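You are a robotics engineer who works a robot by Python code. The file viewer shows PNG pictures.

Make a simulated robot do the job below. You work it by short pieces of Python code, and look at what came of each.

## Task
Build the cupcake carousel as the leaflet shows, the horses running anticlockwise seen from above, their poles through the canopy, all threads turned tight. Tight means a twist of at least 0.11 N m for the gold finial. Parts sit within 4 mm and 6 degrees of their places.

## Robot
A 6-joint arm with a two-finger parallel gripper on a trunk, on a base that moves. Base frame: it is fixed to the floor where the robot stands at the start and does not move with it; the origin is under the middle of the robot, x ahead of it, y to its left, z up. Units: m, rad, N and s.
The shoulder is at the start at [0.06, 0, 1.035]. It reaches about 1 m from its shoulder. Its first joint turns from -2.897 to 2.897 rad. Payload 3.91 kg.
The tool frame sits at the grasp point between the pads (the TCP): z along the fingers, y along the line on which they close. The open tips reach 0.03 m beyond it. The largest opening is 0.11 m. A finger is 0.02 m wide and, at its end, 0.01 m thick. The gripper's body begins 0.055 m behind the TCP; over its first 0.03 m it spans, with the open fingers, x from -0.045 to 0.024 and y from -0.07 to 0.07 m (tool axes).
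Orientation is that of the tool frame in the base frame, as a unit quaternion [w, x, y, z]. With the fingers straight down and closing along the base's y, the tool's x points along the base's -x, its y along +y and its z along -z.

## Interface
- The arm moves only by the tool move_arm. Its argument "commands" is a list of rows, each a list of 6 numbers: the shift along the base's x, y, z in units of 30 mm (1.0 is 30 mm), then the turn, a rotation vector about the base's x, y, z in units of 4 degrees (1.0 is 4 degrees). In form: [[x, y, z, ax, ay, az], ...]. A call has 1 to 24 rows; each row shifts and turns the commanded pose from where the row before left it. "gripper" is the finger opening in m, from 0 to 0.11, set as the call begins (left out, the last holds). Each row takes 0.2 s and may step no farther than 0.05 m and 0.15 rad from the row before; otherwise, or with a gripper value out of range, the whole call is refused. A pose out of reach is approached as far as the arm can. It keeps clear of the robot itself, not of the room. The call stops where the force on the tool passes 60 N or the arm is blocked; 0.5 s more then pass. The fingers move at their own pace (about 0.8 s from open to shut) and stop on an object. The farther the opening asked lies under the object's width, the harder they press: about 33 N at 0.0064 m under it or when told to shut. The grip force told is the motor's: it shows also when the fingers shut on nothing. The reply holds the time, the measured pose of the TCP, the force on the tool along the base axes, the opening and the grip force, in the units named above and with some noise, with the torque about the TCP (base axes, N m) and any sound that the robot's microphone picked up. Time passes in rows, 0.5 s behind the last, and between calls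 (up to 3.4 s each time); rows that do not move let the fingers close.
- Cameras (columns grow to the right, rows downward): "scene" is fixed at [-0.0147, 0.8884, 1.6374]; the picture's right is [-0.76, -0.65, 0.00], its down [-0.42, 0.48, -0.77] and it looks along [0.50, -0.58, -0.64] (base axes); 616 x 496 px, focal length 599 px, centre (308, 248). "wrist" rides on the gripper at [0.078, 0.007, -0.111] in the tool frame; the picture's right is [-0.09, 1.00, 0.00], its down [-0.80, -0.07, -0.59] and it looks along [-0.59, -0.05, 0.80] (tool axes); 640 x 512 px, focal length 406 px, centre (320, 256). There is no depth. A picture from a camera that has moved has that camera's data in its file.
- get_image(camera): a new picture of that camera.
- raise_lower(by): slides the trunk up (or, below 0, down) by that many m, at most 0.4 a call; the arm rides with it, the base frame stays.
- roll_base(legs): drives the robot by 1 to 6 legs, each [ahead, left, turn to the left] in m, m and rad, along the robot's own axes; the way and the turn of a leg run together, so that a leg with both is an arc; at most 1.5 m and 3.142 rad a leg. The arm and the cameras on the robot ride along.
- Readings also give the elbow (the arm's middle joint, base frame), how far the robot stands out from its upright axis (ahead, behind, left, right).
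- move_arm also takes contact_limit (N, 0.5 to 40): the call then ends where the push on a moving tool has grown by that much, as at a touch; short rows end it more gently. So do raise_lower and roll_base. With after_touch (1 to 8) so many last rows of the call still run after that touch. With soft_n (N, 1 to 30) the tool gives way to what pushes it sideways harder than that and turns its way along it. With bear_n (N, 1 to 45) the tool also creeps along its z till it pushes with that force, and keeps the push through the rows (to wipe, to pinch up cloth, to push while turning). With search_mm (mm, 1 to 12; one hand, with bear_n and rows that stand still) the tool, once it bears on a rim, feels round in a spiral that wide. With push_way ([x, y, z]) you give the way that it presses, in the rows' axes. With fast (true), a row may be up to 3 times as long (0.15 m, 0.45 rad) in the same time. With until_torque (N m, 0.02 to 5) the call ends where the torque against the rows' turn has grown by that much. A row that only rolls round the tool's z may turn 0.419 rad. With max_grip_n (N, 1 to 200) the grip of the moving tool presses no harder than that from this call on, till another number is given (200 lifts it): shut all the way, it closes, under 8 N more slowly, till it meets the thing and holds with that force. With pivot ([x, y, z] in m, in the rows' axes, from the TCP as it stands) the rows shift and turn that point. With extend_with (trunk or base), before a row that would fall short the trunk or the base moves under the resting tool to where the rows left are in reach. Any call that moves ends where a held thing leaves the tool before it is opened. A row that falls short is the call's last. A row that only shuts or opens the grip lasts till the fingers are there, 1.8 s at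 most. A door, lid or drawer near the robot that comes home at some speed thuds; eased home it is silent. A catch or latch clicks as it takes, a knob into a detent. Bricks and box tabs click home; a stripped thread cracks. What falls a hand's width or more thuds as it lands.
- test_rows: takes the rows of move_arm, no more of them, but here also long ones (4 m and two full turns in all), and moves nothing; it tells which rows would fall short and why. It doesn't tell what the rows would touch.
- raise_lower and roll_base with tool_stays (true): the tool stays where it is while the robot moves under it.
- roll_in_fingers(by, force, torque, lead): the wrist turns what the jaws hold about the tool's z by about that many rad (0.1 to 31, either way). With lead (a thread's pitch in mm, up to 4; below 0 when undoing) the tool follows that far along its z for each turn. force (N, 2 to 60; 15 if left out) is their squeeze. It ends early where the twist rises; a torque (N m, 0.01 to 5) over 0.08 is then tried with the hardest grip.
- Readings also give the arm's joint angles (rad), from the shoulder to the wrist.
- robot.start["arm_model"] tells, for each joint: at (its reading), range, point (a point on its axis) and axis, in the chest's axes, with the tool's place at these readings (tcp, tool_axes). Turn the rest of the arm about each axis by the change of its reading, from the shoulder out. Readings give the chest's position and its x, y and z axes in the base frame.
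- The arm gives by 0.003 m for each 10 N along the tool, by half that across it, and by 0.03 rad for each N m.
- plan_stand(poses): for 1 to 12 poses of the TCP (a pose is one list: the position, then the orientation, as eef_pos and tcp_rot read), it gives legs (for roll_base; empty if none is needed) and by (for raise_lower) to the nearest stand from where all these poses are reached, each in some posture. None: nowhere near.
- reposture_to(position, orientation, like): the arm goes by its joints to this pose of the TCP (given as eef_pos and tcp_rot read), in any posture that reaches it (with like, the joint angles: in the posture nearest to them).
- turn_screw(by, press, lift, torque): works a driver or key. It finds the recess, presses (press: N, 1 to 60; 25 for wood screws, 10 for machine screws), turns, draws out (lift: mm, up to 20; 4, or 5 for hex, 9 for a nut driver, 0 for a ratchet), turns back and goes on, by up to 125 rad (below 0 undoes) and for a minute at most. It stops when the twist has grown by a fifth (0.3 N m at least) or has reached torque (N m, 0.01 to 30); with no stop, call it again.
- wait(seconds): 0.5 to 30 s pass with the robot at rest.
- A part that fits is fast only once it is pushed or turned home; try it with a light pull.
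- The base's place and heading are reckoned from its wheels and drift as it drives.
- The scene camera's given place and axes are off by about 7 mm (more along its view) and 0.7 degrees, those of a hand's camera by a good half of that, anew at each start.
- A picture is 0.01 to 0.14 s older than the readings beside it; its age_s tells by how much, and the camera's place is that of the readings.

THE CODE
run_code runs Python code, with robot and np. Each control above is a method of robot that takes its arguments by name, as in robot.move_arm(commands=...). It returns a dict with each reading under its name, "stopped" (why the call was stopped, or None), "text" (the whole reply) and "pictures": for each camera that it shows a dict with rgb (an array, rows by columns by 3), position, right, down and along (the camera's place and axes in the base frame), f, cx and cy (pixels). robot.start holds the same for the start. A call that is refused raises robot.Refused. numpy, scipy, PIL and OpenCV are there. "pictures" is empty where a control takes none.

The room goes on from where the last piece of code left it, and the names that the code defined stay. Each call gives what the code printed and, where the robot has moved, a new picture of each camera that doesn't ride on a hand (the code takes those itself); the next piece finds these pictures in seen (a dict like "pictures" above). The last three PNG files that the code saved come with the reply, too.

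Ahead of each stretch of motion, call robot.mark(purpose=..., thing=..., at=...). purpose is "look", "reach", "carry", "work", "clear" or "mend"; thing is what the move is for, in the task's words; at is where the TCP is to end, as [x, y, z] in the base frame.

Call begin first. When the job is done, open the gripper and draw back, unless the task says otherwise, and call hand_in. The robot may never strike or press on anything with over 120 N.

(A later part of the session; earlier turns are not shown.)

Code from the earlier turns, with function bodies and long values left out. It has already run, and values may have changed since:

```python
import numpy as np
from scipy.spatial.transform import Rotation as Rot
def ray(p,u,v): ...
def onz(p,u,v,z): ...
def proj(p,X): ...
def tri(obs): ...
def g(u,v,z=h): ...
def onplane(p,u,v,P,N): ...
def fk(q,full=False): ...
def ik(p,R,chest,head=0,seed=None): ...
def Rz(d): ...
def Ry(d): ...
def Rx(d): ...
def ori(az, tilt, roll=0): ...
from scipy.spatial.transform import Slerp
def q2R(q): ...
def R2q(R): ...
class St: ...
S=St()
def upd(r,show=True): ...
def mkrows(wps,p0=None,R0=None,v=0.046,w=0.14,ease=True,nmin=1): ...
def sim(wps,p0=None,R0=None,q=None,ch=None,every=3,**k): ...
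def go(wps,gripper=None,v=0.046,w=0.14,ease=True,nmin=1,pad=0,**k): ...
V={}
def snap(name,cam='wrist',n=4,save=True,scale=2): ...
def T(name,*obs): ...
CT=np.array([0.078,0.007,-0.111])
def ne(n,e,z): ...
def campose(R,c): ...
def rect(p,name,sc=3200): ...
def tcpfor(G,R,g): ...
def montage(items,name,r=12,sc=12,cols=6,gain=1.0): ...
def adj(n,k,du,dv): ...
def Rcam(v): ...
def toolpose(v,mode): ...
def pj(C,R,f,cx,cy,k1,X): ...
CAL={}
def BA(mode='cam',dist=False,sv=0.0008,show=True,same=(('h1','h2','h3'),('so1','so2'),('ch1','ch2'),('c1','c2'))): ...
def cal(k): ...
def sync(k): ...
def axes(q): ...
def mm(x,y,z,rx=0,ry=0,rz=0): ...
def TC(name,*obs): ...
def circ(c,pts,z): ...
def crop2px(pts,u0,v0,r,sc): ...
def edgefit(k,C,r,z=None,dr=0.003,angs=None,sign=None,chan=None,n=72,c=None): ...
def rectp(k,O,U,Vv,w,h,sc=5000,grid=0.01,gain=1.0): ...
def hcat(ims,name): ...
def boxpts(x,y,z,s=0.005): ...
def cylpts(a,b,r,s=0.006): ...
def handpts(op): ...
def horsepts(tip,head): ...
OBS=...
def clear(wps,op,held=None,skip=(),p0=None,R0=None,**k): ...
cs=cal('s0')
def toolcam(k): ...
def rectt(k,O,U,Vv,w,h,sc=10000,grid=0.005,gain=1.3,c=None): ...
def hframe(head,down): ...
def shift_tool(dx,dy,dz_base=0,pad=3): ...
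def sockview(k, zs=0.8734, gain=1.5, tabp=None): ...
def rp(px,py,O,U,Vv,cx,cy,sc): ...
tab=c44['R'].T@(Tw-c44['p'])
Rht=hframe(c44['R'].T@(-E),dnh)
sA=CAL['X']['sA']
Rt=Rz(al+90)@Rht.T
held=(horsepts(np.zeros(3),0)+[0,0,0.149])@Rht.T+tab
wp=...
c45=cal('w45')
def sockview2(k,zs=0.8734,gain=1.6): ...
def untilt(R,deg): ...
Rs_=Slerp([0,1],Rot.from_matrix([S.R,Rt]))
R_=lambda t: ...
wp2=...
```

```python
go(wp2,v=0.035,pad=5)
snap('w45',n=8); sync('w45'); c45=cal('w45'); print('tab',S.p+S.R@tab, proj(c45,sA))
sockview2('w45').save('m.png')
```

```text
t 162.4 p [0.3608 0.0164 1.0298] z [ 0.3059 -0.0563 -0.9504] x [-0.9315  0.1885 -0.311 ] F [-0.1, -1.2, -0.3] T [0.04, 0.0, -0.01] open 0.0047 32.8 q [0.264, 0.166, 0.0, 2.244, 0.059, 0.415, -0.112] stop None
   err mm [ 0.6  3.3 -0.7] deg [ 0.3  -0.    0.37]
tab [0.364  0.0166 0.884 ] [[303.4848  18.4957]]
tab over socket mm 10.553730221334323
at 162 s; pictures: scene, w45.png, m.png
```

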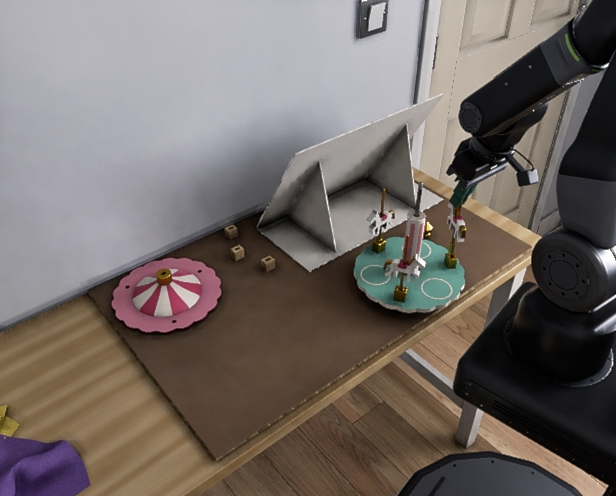

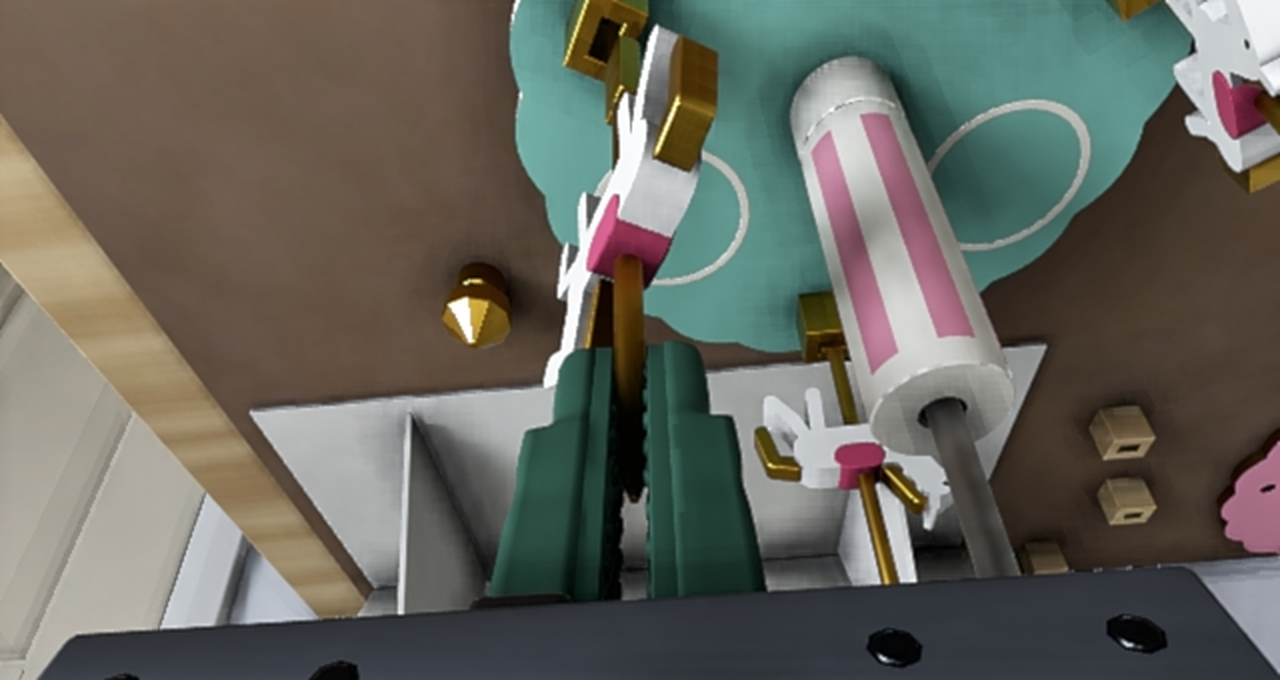

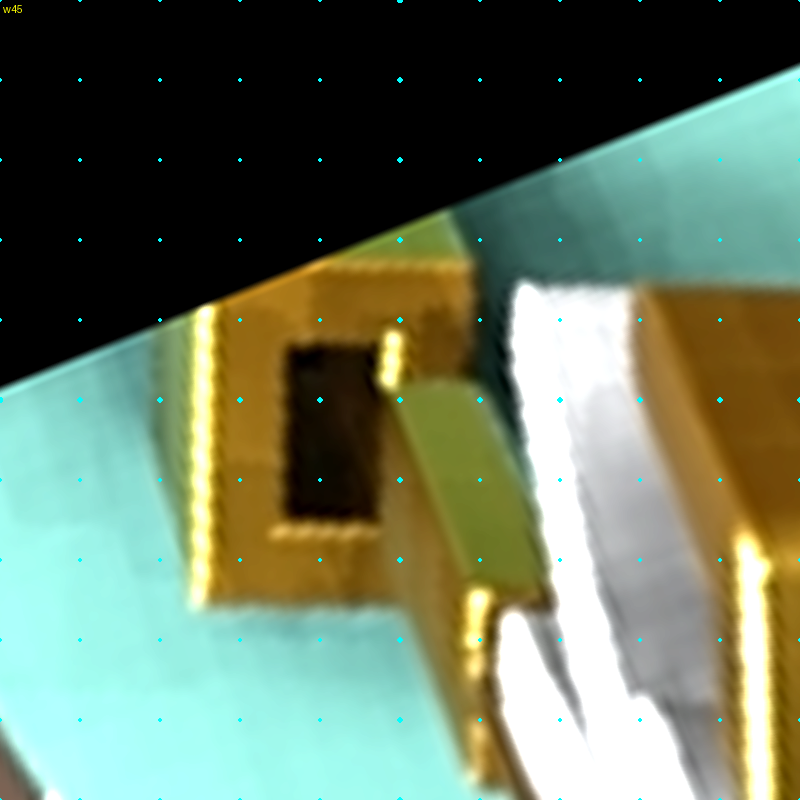

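```python
d=-4.0*S.U-2.1*S.V
upd(robot.move_arm(commands=[mm(d[0]*.6,d[1]*.6,-4),mm(d[0]*.4,d[1]*.4,-3.5)]+[[0]*6]*3))
snap('w46',n=6,save=False); sync('w46'); sockview2('w46').save('m.png')
```

```text
t 163.4 p [0.3592 0.0132 1.0219] z [ 0.3059 -0.0563 -0.9504] x [-0.9315  0.1885 -0.311 ] F [-0.3, 0.8, -0.3] T [0.04, 0.01, -0.02] open 0.0047 32.7 q [0.284, 0.194, 0.0, 2.248, 0.08, 0.387, -0.152] stop None
tab over socket mm 3.632426595030269
at 163 s; pictures: scene, m.png
```

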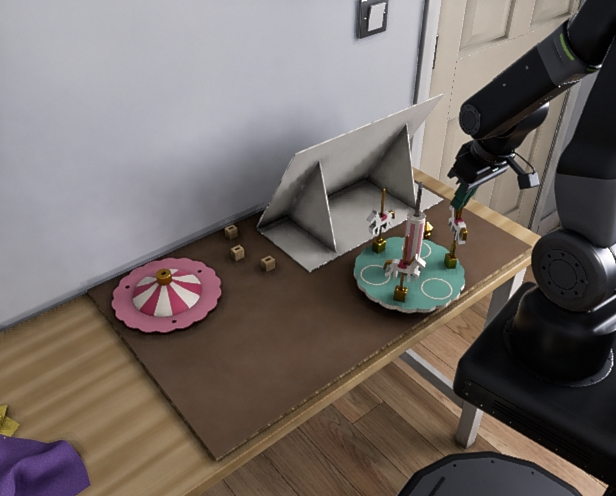

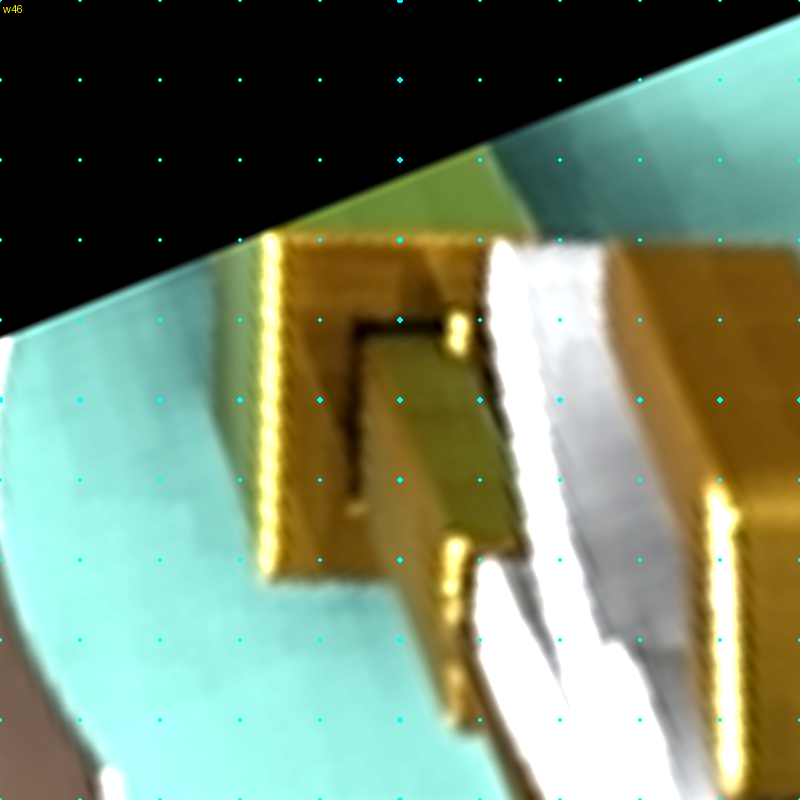

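```python
d=0.1*S.U-0.3*S.V
rows=[mm(d[0],d[1],-1.5),mm(0,0,-1.2),mm(0,0,-1.5),mm(0,0,-1.5),mm(0,0,-2)]+[mm(0,0,-4)]*4+[mm(0,0,-2)]*6
r=upd(robot.move_arm(commands=rows,contact_limit=6))
snap('w47',n=6); sync('w47'); sockview2('w47').save('m.png')
```

```text
t 166.6 p [0.3604 0.0127 0.9945] z [ 0.3081 -0.0562 -0.9497] x [-0.9312  0.1866 -0.3132] F [0.0, 0.5, 1.0] T [0.09, -0.03, -0.01] open 0.0047 32.9 q [0.286, 0.29, 0.0, 2.272, 0.122, 0.267, -0.195] stop stopped in row 13: the force on the tool changed by as much as was asked; the commanded pose now lies on the row's line, as far along as the tool got
tab over socket mm -23.947112453919672
at 167 s; pictures: scene, w47.png, m.png
```

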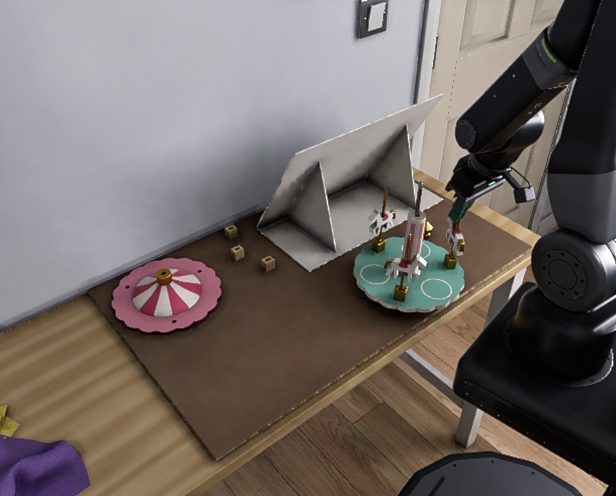

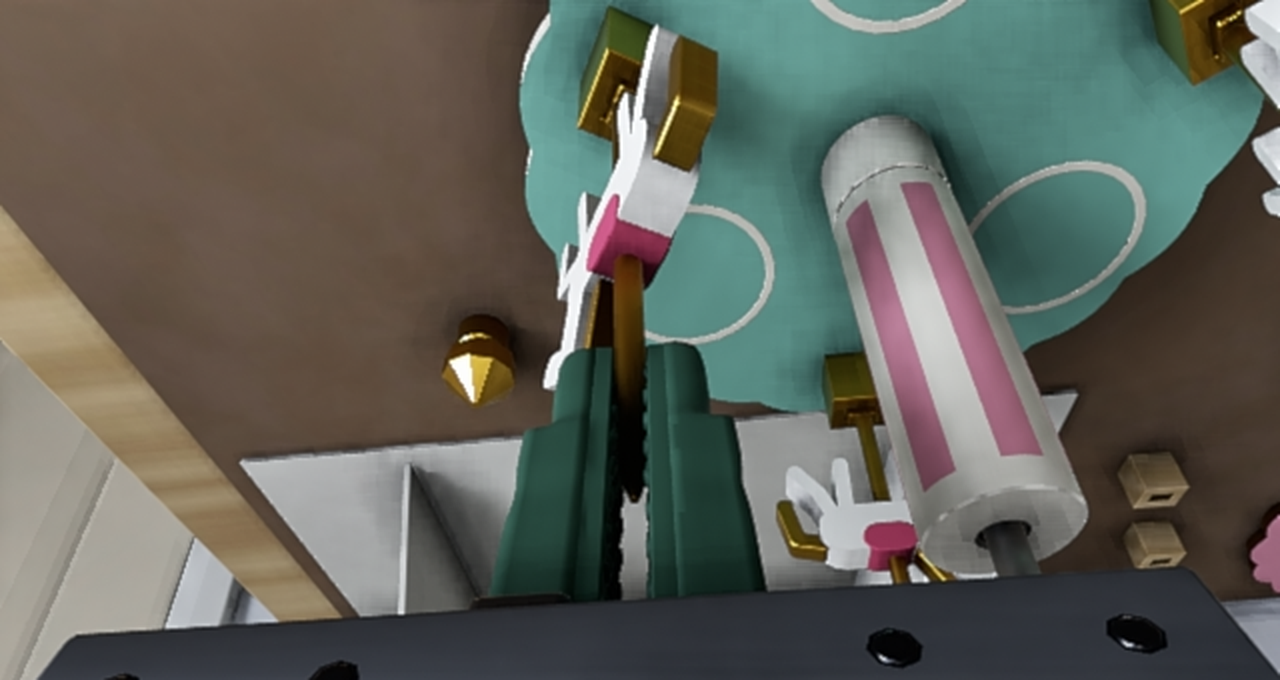

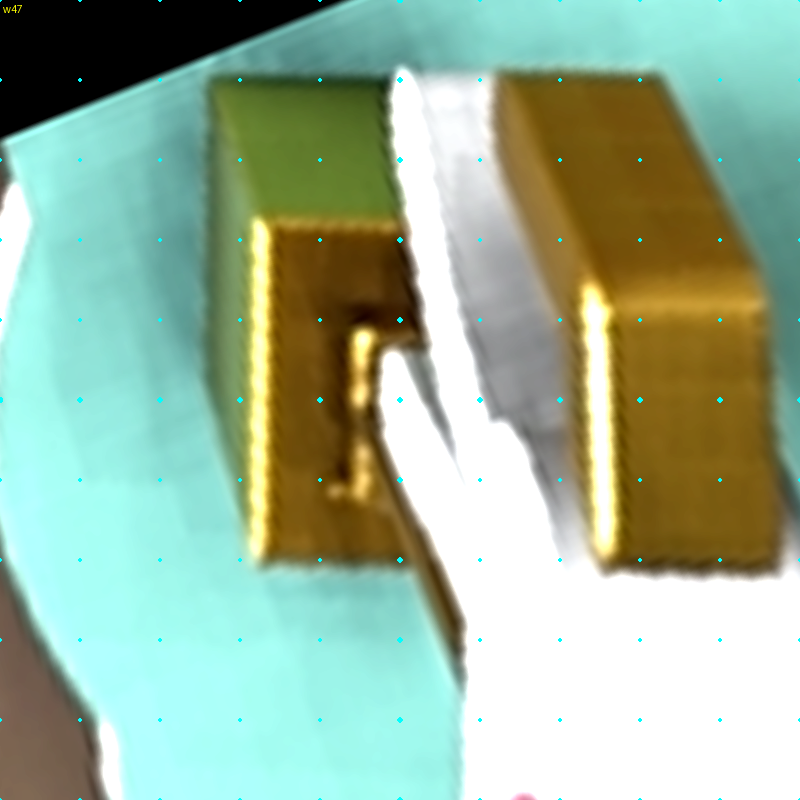

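```python
OBS['hA']=horsepts(np.array([0.3624,0.0129,0.997]),321)
Rv=ori(-5,-11,0); pv=np.array([0.425,0.075,1.185])
wp=[(S.p+[0,0,0.055],S.R),([0.385,0.035,1.135],ori(-9,6,0)),(pv,Rv)]
clear(wp,0.06); q=sim(wp,every=2)
t=robot.test_rows(commands=mkrows(wp)[0])['text']; print(t)
cp=campose(Rv,pv+Rv@CT); print(proj(cp,[[0.3624,0.0129,0.9965],[0.4995,0.065,0.9965],[0.3866,0.159,0.9965],[0.416,0.0794,1.0565]]))
if t.startswith('every'):
    robot.mark(purpose='clear',thing='horse',at=pv.tolist())
    upd(robot.move_arm(commands=[[0]*6],gripper=0.055),show=False); sync('w47')
    go(wp,pad=5)
    snap('w48',n=8); sync('w48'); c48=cal('w48'); print(proj(c48,[[0.3624,0.0129,0.9965],[0.4995,0.065,0.9965],[0.3866,0.159,0.9965],[0.416,0.0794,1.0565]]))
    snap('s48','scene',n=8,save=False); montage([('s48',415,245)],'m.png',r=75,sc=8,cols=1,gain=1.2)
```

```text
{'rod': (13, [0.361, 0.012, 0.995]), 'col': (26, [0.361, 0.012, 0.995]), 'hA': (16, [0.361, 0.012, 0.995])}
0 [0.361 0.012 0.995] [ 0.28  0.29  2.27  0.1   0.27 -0.17] 0.0 elb [0.17 0.13 1.52] fa [0.19 0.12 1.4 ] wr [0.3  0.02 1.19]
2 [0.361 0.012 1.05 ] [ 0.28  0.1   2.21  0.05  0.51 -0.12] 0.0 elb [0.1  0.15 1.53] fa [0.15 0.13 1.41] wr [0.3  0.02 1.24]
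4 [0.385 0.035 1.134] [ 0.16  0.03  1.94 -0.    1.06 -0.  ] 0.0 elb [0.07 0.15 1.53] fa [0.15 0.14 1.43] wr [0.36 0.04 1.34]
6 [0.417 0.067 1.179] [0.05 0.15 1.7  0.   1.44 0.05] 0.0 elb [0.12 0.15 1.53] fa [0.21 0.14 1.45] wr [0.44 0.06 1.38]
7 [0.425 0.075 1.185] [0.03 0.18 1.64 0.01 1.51 0.06] 0.0 elb [0.13 0.15 1.53] fa [0.23 0.14 1.45] wr [0.46 0.07 1.39]
every row is in reach
[[221.5429  70.2192]
 [326.7929 236.6252]
 [433.3511  68.3323]
 [327.481  146.4798]]
t 170.2 p [0.4215 0.0754 1.1842] z [-0.1866  0.0144 -0.9823] x [-0.9783  0.0889  0.1872] F [-0.6, 0.8, -0.4] T [0.02, 0.01, -0.01] open 0.0549 0.0 q [0.035, 0.18, 0.0, 1.653, 0.01, 1.496, 0.058] stop None
   err mm [-3.5  0.4 -0.8] deg [-0.16 -0.2  -0.17]
[[219.4604  66.3697]
 [325.6926 233.3898]
 [432.353   64.2715]
 [326.3103 143.3812]]
at 170 s; pictures: scene, w48.png, m.png
```

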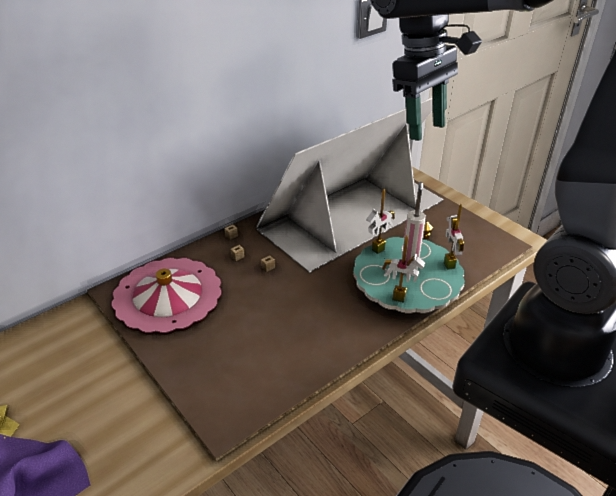

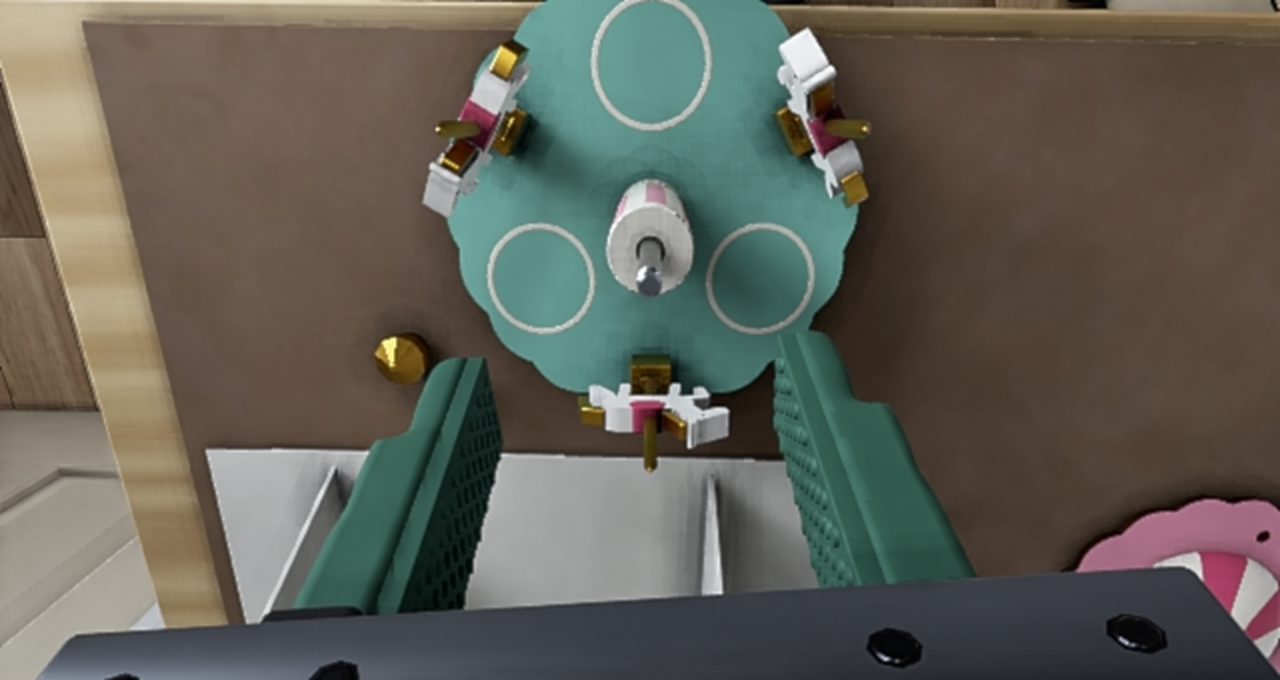

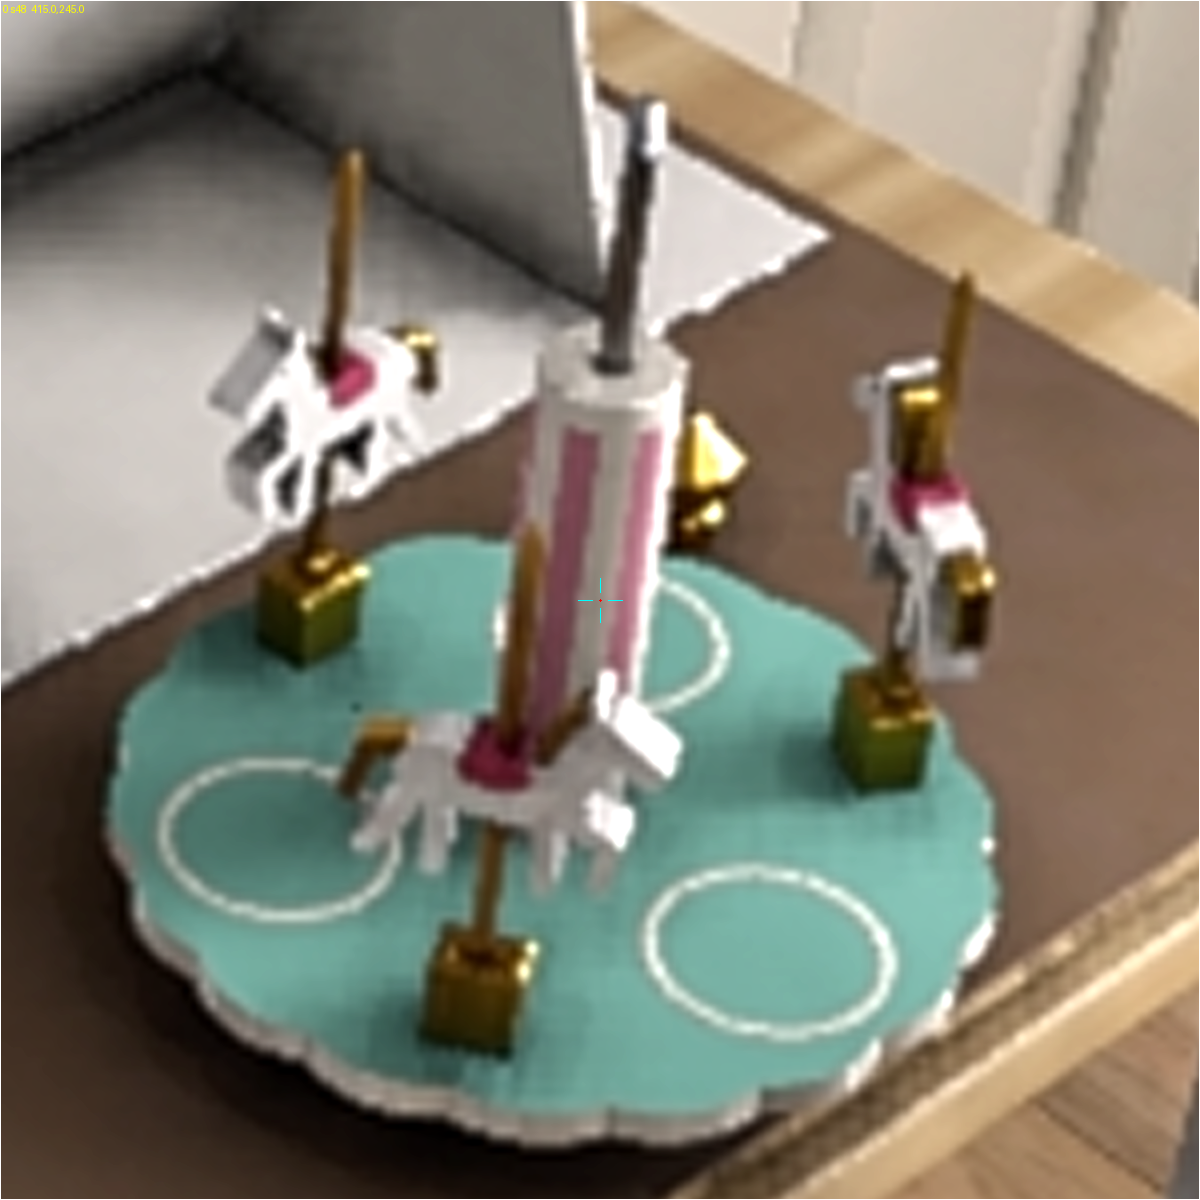

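```python
montage([('w48',219,64.3),('w48',325.3,234.5),('w48',434,64.3),('w48',324.8,142)],'m.png',r=12,sc=16,cols=4,gain=1.4)
knob=CAL['X']['knob']; hs=[CAL['X'][k] for k in ('ch1','ch2','ch3')]; cc=np.mean(hs,0); print(knob,cc,[(round(np.linalg.norm((h-cc)[:2]),4),round(np.degrees(np.arctan2(*(h-cc)[1::-1])),1)) for h in hs])
Rk=ori(29.3,0,0); pk_=np.array([cc[0],cc[1],0.925])
wp=[([0.55,0.27,1.14],ori(8,-3,0)),([0.73,0.395,1.01],Rk),(pk_,Rk)]
clear(wp+[(pk_-[0,0,0.047],Rk)],0.055); q=sim(wp+[(pk_-[0,0,0.047],Rk)],every=3)
t=robot.test_rows(commands=mkrows(wp)[0])['text']; print(t)
```

```text
[0.7676 0.4111 0.8653] [0.7673 0.4108 0.8144] [(np.float64(0.0852), np.float64(149.2)), (np.float64(0.085), np.float64(-90.8)), (np.float64(0.0852), np.float64(29.1))]
{'wall': 39}
0 [0.423 0.075 1.184] [0.03 0.18 1.65 0.01 1.5  0.06] 0.0 elb [0.13 0.15 1.53] fa [0.23 0.14 1.45] wr [0.46 0.07 1.39]
3 [0.468 0.161 1.174] [-0.2   0.25  1.6   0.03  1.43  0.2 ] 0.0 elb [0.16 0.16 1.52] fa [0.25 0.18 1.45] wr [0.5  0.16 1.38]
6 [0.545 0.265 1.142] [-0.4   0.44  1.44  0.01  1.32  0.26] 0.0 elb [0.23 0.2  1.51] fa [0.32 0.24 1.42] wr [0.56 0.27 1.35]
9 [0.64  0.342 1.091] [-0.46  0.72  1.15  0.01  1.29  0.14] 0.0 elb [0.32 0.26 1.45] fa [0.41 0.3  1.37] wr [0.65 0.34 1.3 ]
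12 [0.73  0.395 1.01 ] [-0.47  1.02  0.83 -0.    1.29 -0.04] 0.0 elb [0.4  0.3  1.36] fa [0.49 0.35 1.28] wr [0.73 0.4  1.21]
15 [0.767 0.411 0.896] [-0.47  1.26  0.67 -0.    1.21 -0.04] 0.0 elb [0.45 0.32 1.27] fa [0.53 0.37 1.19] wr [0.77 0.41 1.1 ]
16 [0.767 0.411 0.878] [-0.47  1.28  0.67 -0.    1.19 -0.04] 0.0 elb [0.46 0.33 1.26] fa [0.54 0.37 1.18] wr [0.77 0.41 1.08]
every row is in reach
at 170 s; pictures: scene, m.png
```

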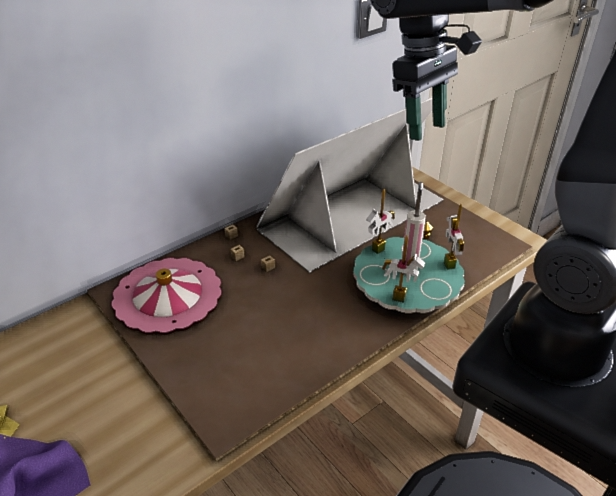

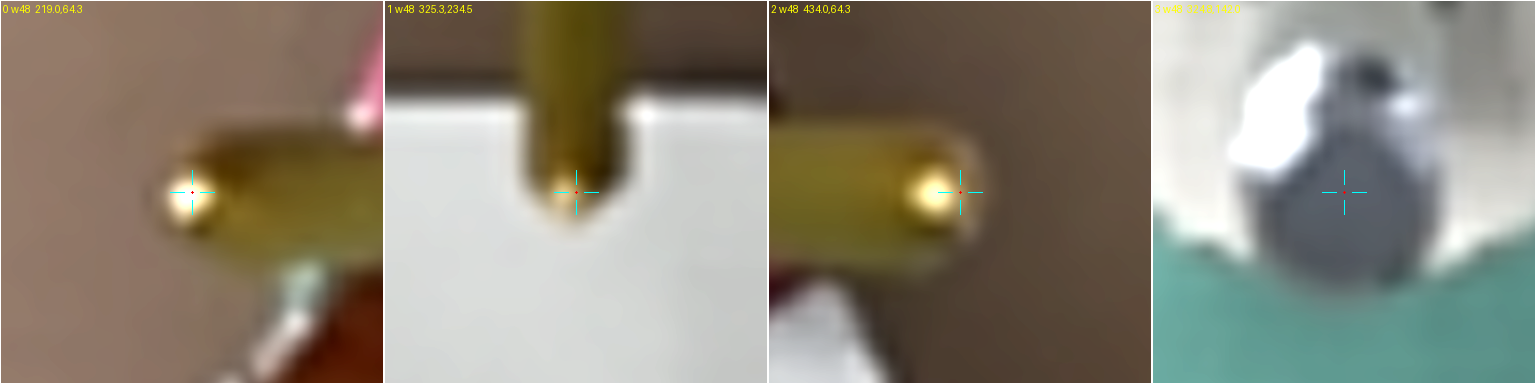

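```python
rt_=onz(c48,324.7,143.5,1.0565); print('rod',rt_)
TIPS3=[onz(c48,*uv,0.9965) for uv in ((325.1,235.4),(433.1,64.5),(218.9,64.6))]
for t in TIPS3: print(t,round(np.linalg.norm((t-rt_)[:2]),4),round(np.degrees(np.arctan2(*(t-rt_)[1::-1]))%120,2))
print(edgefit('w48',[0.416,0.0794,0.985],0.0162,sign=-1,dr=0.003,angs=np.linspace(-100,100,40)))
for uv,w in zip(((384.2,188.7),(406.7,235.3),(460.9,204.0)),((325.1,235.4),(433.1,64.5),(218.9,64.6))): TC('tip',('s48',*uv),('w48',*w))
robot.mark(purpose='reach',thing='canopy',at=(pk_-[0,0,0.046]).tolist())
go(wp,pad=4)
snap('w49',n=6); sync('w49'); c49=cal('w49'); print(proj(c49,[knob]+hs))
```

```text
rod [0.4159 0.0784 1.0565]
[0.5012 0.0642 0.9965] 0.0865 110.54
[0.3868 0.1595 0.9965] 0.0861 109.72
[0.3613 0.0128 0.9965] 0.0854 110.2
(array([0.4156, 0.0785, 0.985 ]), np.float64(0.01672689450169041), 0.18132090342181176, 39)
tip [0.4999 0.0646 1.0006] [[0.2, 0.1], [0.2, 0.5]]
tip [0.3872 0.1589 0.9999] [[0.3, 0.1], [0.4, 0.8]]
tip [0.3621 0.0142 1.0004] [[0.5, 0.0], [0.9, 1.1]]
t 174.8 p [0.7653 0.4121 0.9268] z [ 0.0009  0.0044 -1.    ] x [-0.87   -0.4931 -0.003 ] F [-0.7, 0.6, -0.6] T [0.0, 0.0, -0.05] open 0.0549 0.0 q [-0.463, 1.21, 0.0, 0.682, 0.003, 1.244, -0.051] stop None
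   err mm [-2.   1.3  1.8] deg [ 0.25 -0.05  0.25]
[[317.8353 160.772 ]
 [462.9119  22.1906]
 [163.0091  48.2729]
 [327.0943 246.4957]]
at 175 s; pictures: scene, w49.png
```

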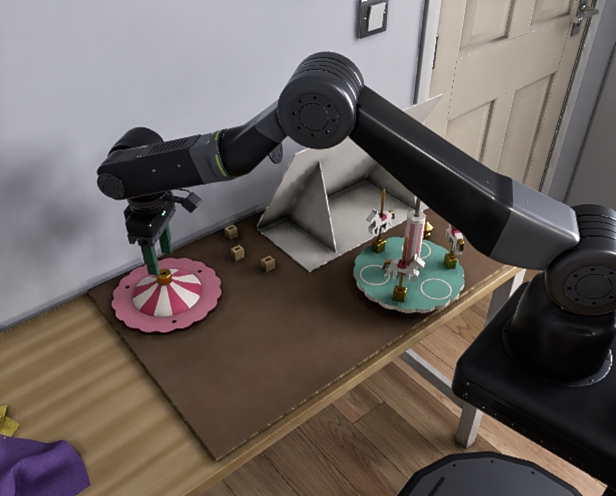

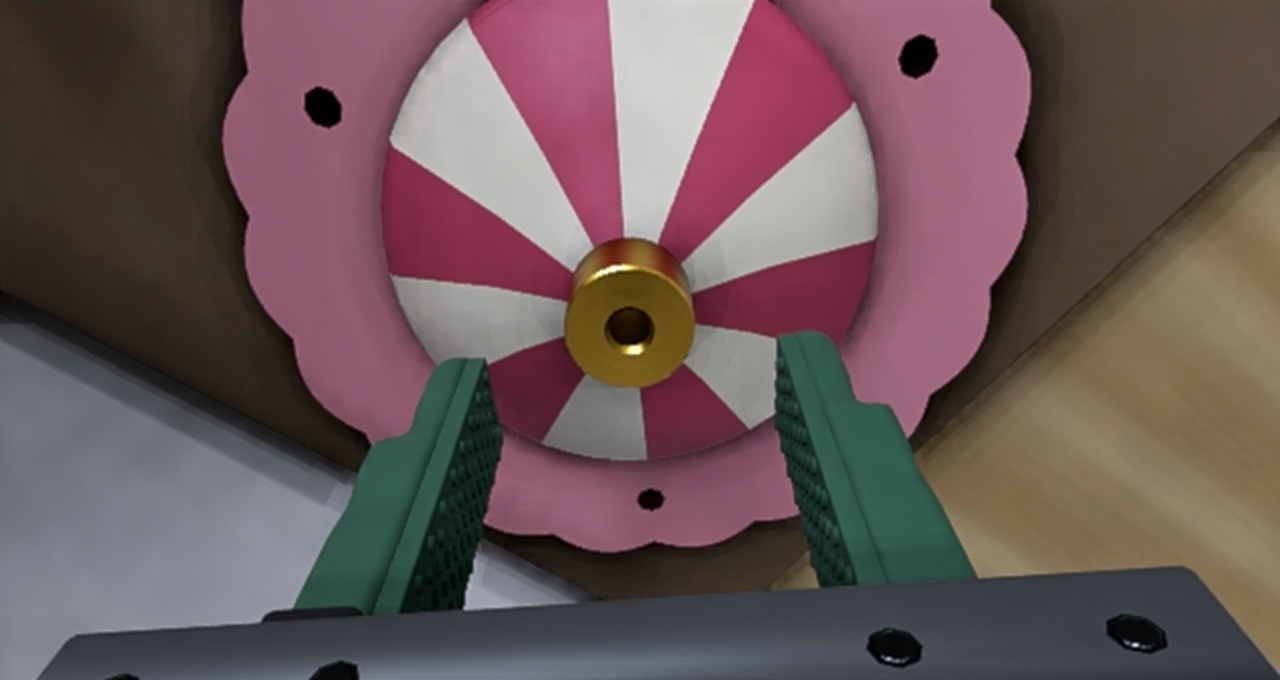

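```python
def blob(k,u,v,r=16):
    im=V[k]['rgb'].astype(float); u0,v0=int(u)-r,max(0,int(v)-r); g=im[v0:int(v)+r,u0:u0+2*r,0]; bg=np.percentile(g,70); w=np.clip((bg*0.8-g)/(bg*0.6),0,1)
    yy,xx_=np.mgrid[:g.shape[0],:g.shape[1]]; return (u0+0.5+(w*xx_).sum()/w.sum(),v0+0.5+(w*yy).sum()/w.sum()),w.sum()
hp=[blob('w49',*uv)[0] for uv in ((459.3,28),(161.5,53.3),(325.3,249.5))]; print(hp)
for z in (0.8125,0.8145):
    HH=np.array([onz(c49,*uv,z) for uv in hp]); cc=HH.mean(0); print(cc,[(round(np.linalg.norm((h-cc)[:2]),4),round(np.degrees(np.arctan2(*(h-cc)[1::-1])),2)) for h in HH])
for z in (0.863,0.8653): print(edgefit('w49',onz(c49,315,164.5,z),0.0148,dr=0.002,angs=np.linspace(-80,140,40)))
print('knob foot',onplane(c49,315.3,119,np.array([cc[0],cc[1],0])-0.015*np.array([np.cos(.511),np.sin(.511),0]),np.array([np.cos(.511),np.sin(.511),0])))
tgt=np.array([cc[0],cc[1],0.8515+0.03])
go([(tgt,None)],v=0.02,gripper=0.046,pad=2)
snap('w50',n=6); sync('w50'); c50=cal('w50'); print(S.p)
```

```text
[(np.float64(459.17990420146884), np.float64(28.242823402970817)), (np.float64(161.53056937891813), np.float64(53.71163478317068)), (np.float64(325.26975638123326), np.float64(248.14398014496666))]
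[0.7704 0.4108 0.8125] [(np.float64(0.0857), np.float64(148.97)), (np.float64(0.0856), np.float64(-90.57)), (np.float64(0.0851), np.float64(29.17))]
[0.7697 0.4105 0.8145] [(np.float64(0.0849), np.float64(148.97)), (np.float64(0.0849), np.float64(-90.57)), (np.float64(0.0843), np.float64(29.17))]
(array([0.771 , 0.4111, 0.863 ]), np.float64(0.015192617443383148), 0.06917801883910088, 40)
(array([0.77  , 0.4107, 0.8653]), np.float64(0.014992418879336606), 0.06921901668130968, 40)
knob foot [0.7559 0.4044 0.8487]
t 176.2 p [0.7676 0.4122 0.8795] z [ 0.0009  0.0044 -1.    ] x [-0.87   -0.4931 -0.003 ] F [0.9, 0.8, 0.2] T [0.0, 0.01, 0.0] open 0.0454 0.1 q [-0.461, 1.276, 0.0, 0.677, 0.003, 1.183, -0.052] stop None
   err mm [-2.1  1.7 -2. ] deg [ 0.09  0.03 -0.03]
[0.7706 0.4107 0.8804]
at 176 s; pictures: scene, w50.png
```

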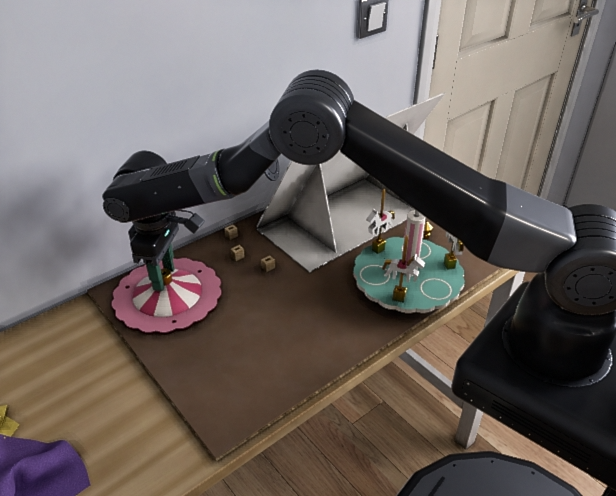

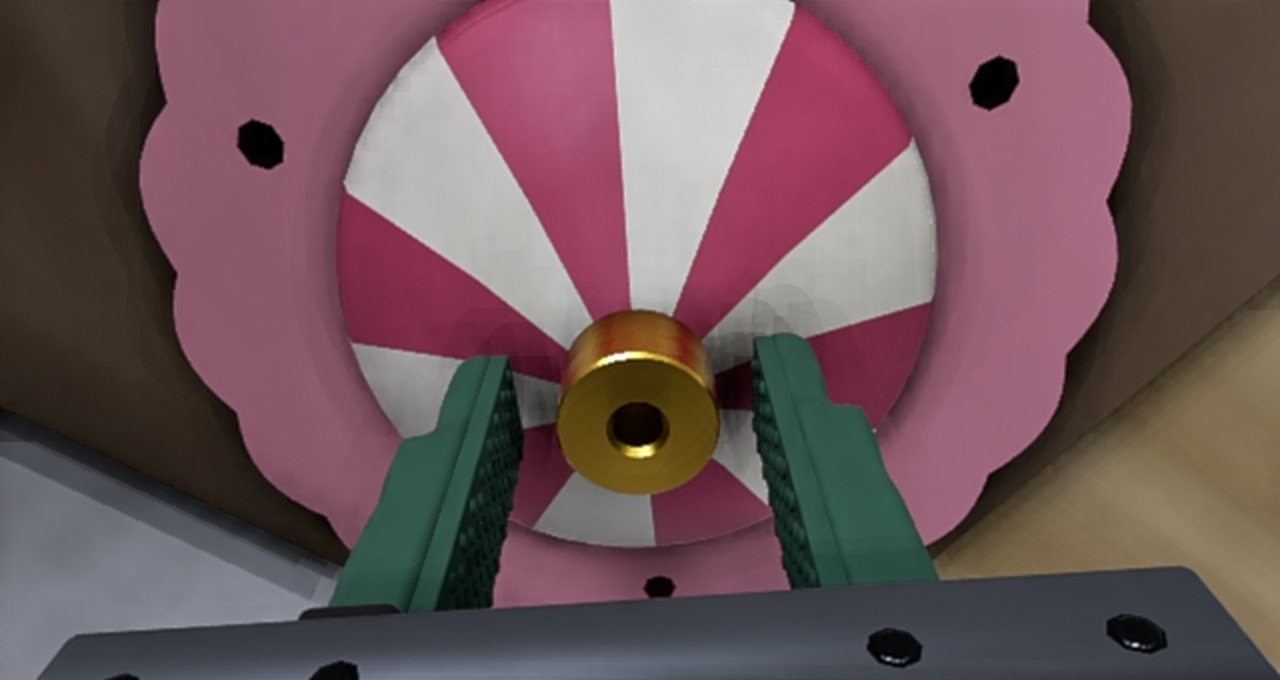

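```python
r=upd(robot.move_arm(commands=[[0]*6]*4,gripper=0.0))
snap('w51',n=6,save=False); sync('w51'); c51=cal('w51')
def canopy_fit(k):
    tc=toolcam(k); hp=[blob(k,*uv,r=r_)[0] for uv,r_ in (((496,41.5),22),((130,72),22))]; h3=blob(k,329,293,r=9)[0]
    return hp+[h3]
hp=canopy_fit('w51'); print(hp); tc=toolcam('w51')
up=c51['R'].T@np.array([0,0,1.])
for z in (0.8125,0.8135,0.8145):
    HH=np.array([onz(c51,*uv,z) for uv in hp]); cc=HH.mean(0); print(cc,[(round(np.linalg.norm((h-cc)[:2]),4),round(np.degrees(np.arctan2(*(h-cc)[1::-1])),2)) for h in HH])
for z in (0.863,0.8653): print(edgefit('w51',onz(c51,317.5,212,z),0.0148,dr=0.002,angs=np.r_[np.linspace(-30,90,30),np.linspace(170,250,20)]))
print(S.p)
montage([('w51',*hp[0]),('w51',*hp[1]),('w51',*hp[2]),('w51',317.5,212)],'m.png',r=50,sc=4.5,cols=4) if False else montage([('w51',*hp[0]),('w51',*hp[1]),('w51',*hp[2]),('w51',317.5,212)],'m.png',r=45,sc=5,cols=4)
```

```text
t 177.6 p [0.7672 0.4122 0.8793] z [-0.0005  0.0019 -1.    ] x [-0.87   -0.4931 -0.0005] F [-0.8, 1.4, 1.6] T [0.23, 0.11, 0.09] open 0.0296 32.9 q [-0.461, 1.278, 0.0, 0.677, 0.002, 1.185, -0.051] stop None
[(np.float64(495.64099011148204), np.float64(41.028860256075724)), (np.float64(128.35703743649418), np.float64(71.7878835182925)), (np.float64(328.59697641474725), np.float64(294.7800426815807))]
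[0.7698 0.411  0.8125] [(np.float64(0.0863), np.float64(149.2)), (np.float64(0.0863), np.float64(-91.17)), (np.float64(0.0868), np.float64(29.01))]
[0.7694 0.4109 0.8135] [(np.float64(0.0859), np.float64(149.2)), (np.float64(0.0858), np.float64(-91.17)), (np.float64(0.0863), np.float64(29.01))]
[0.769  0.4107 0.8145] [(np.float64(0.0854), np.float64(149.2)), (np.float64(0.0854), np.float64(-91.17)), (np.float64(0.0858), np.float64(29.01))]
(array([0.7703, 0.4114, 0.863 ]), np.float64(0.014734599941738206), 0.05894344020084853, 50)
(array([0.7691, 0.4108, 0.8653]), np.float64(0.014477646767770917), 0.058814760698230883, 50)
[0.7692 0.411  0.8804]
at 178 s; pictures: scene, m.png
```

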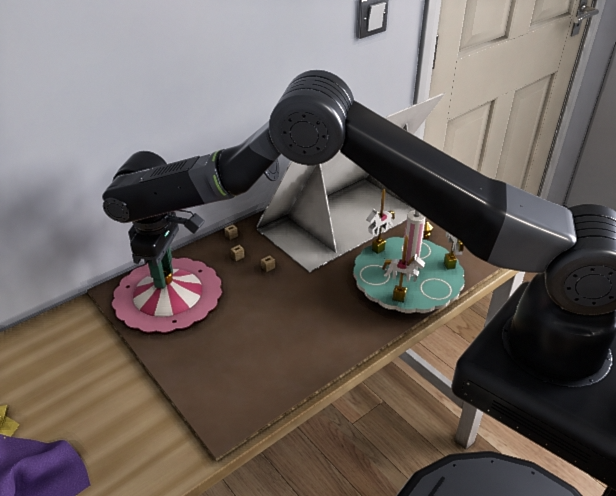

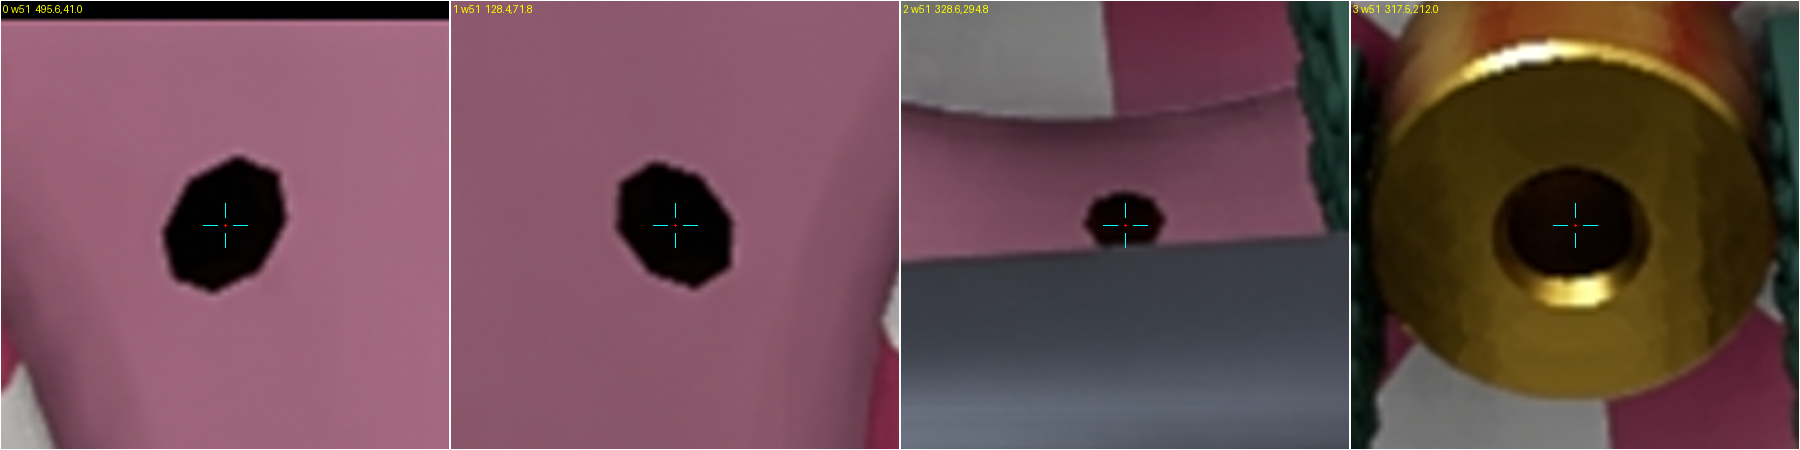

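```python
bK=c51['R'].T@(np.array([0.7692,0.4108,0.8097])-c51['p']); upK=c51['R'].T@np.array([0,0,1.]); print(bK,upK)
Rt=Rz(-9.85-29.02)@c51['R']
held=np.vstack([cylpts([0,0,0],[0,0,0.005],0.108),cylpts([0,0,0.005],[0,0,0.02],0.06)])*[1,1,-1]+bK
RODT=np.array([0.416,0.079,1.0565])
wp=[(S.p+[-0.008,0.002,0.06],S.R),([0.68,0.405,1.07],Rz(-8)@S.R),([0.53,0.29,1.15],Rz(-24)@S.R),([0.44,0.125,1.155],Rz(-36)@S.R),(tcpfor(RODT+[0,0,0.008],Rt,bK),Rt)]
clear(wp,0.03,held); q=sim(wp,v=0.04,every=4)
t=robot.test_rows(commands=mkrows(wp,v=0.04)[0])['text']; print(t)
if t.startswith('every'):
    robot.mark(purpose='carry',thing='canopy',at=tcpfor([0.416,0.079,0.985],Rt,bK).tolist())
    go(wp,v=0.04,pad=5)
    snap('w52',n=6); sync('w52'); c52=cal('w52'); B=S.p+S.R@bK; print('bottom',B,(B-RODT)*1000,S.R@upK,(V['w52']['tp']-S.p)*1000); print(canopy_fit('w52'))
    snap('s52','scene',n=8,save=False); montage([('s52',*proj(cs,B)[0])],'m.png',r=80,sc=8,cols=1,gain=1.2)
```

```text
[ 0.0001 -0.0002  0.0707] [ 0.0006 -0.0008 -1.    ]
{'leaf/held': (48, [0.502, 0.248, 1.152]), 'rod': (49, [0.416, 0.079, 1.135]), 'rod/held': (8, [0.416, 0.079, 1.135]), 'hB/held': (68, [0.416, 0.079, 1.135]), 'hC/held': (68, [0.416, 0.079, 1.135]), 'hA/held': (68, [0.416, 0.079, 1.135]), 'wall': 37}
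0 [0.769 0.411 0.88 ] [-0.47  1.28  0.67 -0.    1.19 -0.05] 0.0 elb [0.46 0.33 1.27] fa [0.54 0.37 1.18] wr [0.77 0.41 1.09]
4 [0.737 0.412 0.998] [-0.49  1.06  0.78 -0.    1.3   0.03] 0.0 elb [0.41 0.31 1.35] fa [0.5  0.36 1.27] wr [0.74 0.41 1.2 ]
8 [0.634 0.385 1.105] [-0.53  0.72  1.12 -0.    1.3   0.25] 0.0 elb [0.31 0.27 1.45] fa [0.4  0.32 1.37] wr [0.63 0.38 1.31]
12 [0.527 0.286 1.15 ] [-0.46  0.38  1.5  -0.    1.26  0.37] 0.0 elb [0.2  0.2  1.51] fa [0.29 0.24 1.43] wr [0.53 0.29 1.36]
16 [0.453 0.151 1.155] [-0.19  0.17  1.75 -0.    1.23  0.28] 0.0 elb [0.12 0.15 1.53] fa [0.21 0.17 1.44] wr [0.45 0.15 1.36]
19 [0.416 0.079 1.135] [ 0.01  0.13  1.85 -0.    1.16  0.15] 0.0 elb [0.11 0.15 1.53] fa [0.19 0.15 1.44] wr [0.42 0.08 1.34]
every row is in reach
t 183.1 p [0.4152 0.0809 1.1341] z [ 0.0025  0.0058 -1.    ] x [-0.9872  0.1595 -0.0015] F [-0.6, -0.2, -3.5] T [-0.01, 0.04, 0.0] open 0.0296 33.1 q [0.019, 0.129, 0.0, 1.85, 0.007, 1.162, 0.143] stop None
   err mm [-1.   1.7 -1.1] deg [ 0.37 -0.18  0.32]
bottom [0.4157 0.0796 1.0631] [-0.2702  0.6113  6.617 ] [ 0.0012 -0.0048  1.    ] [-0.7663  1.4318  0.3214]
[(np.float64(496.39343397719034), np.float64(41.63163908849188)), (np.float64(127.0924987230631), np.float64(72.88344960463446)), (np.float64(328.75420415050394), np.float64(296.13183764798663))]
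at 183 s; pictures: scene, w52.png, m.png
```

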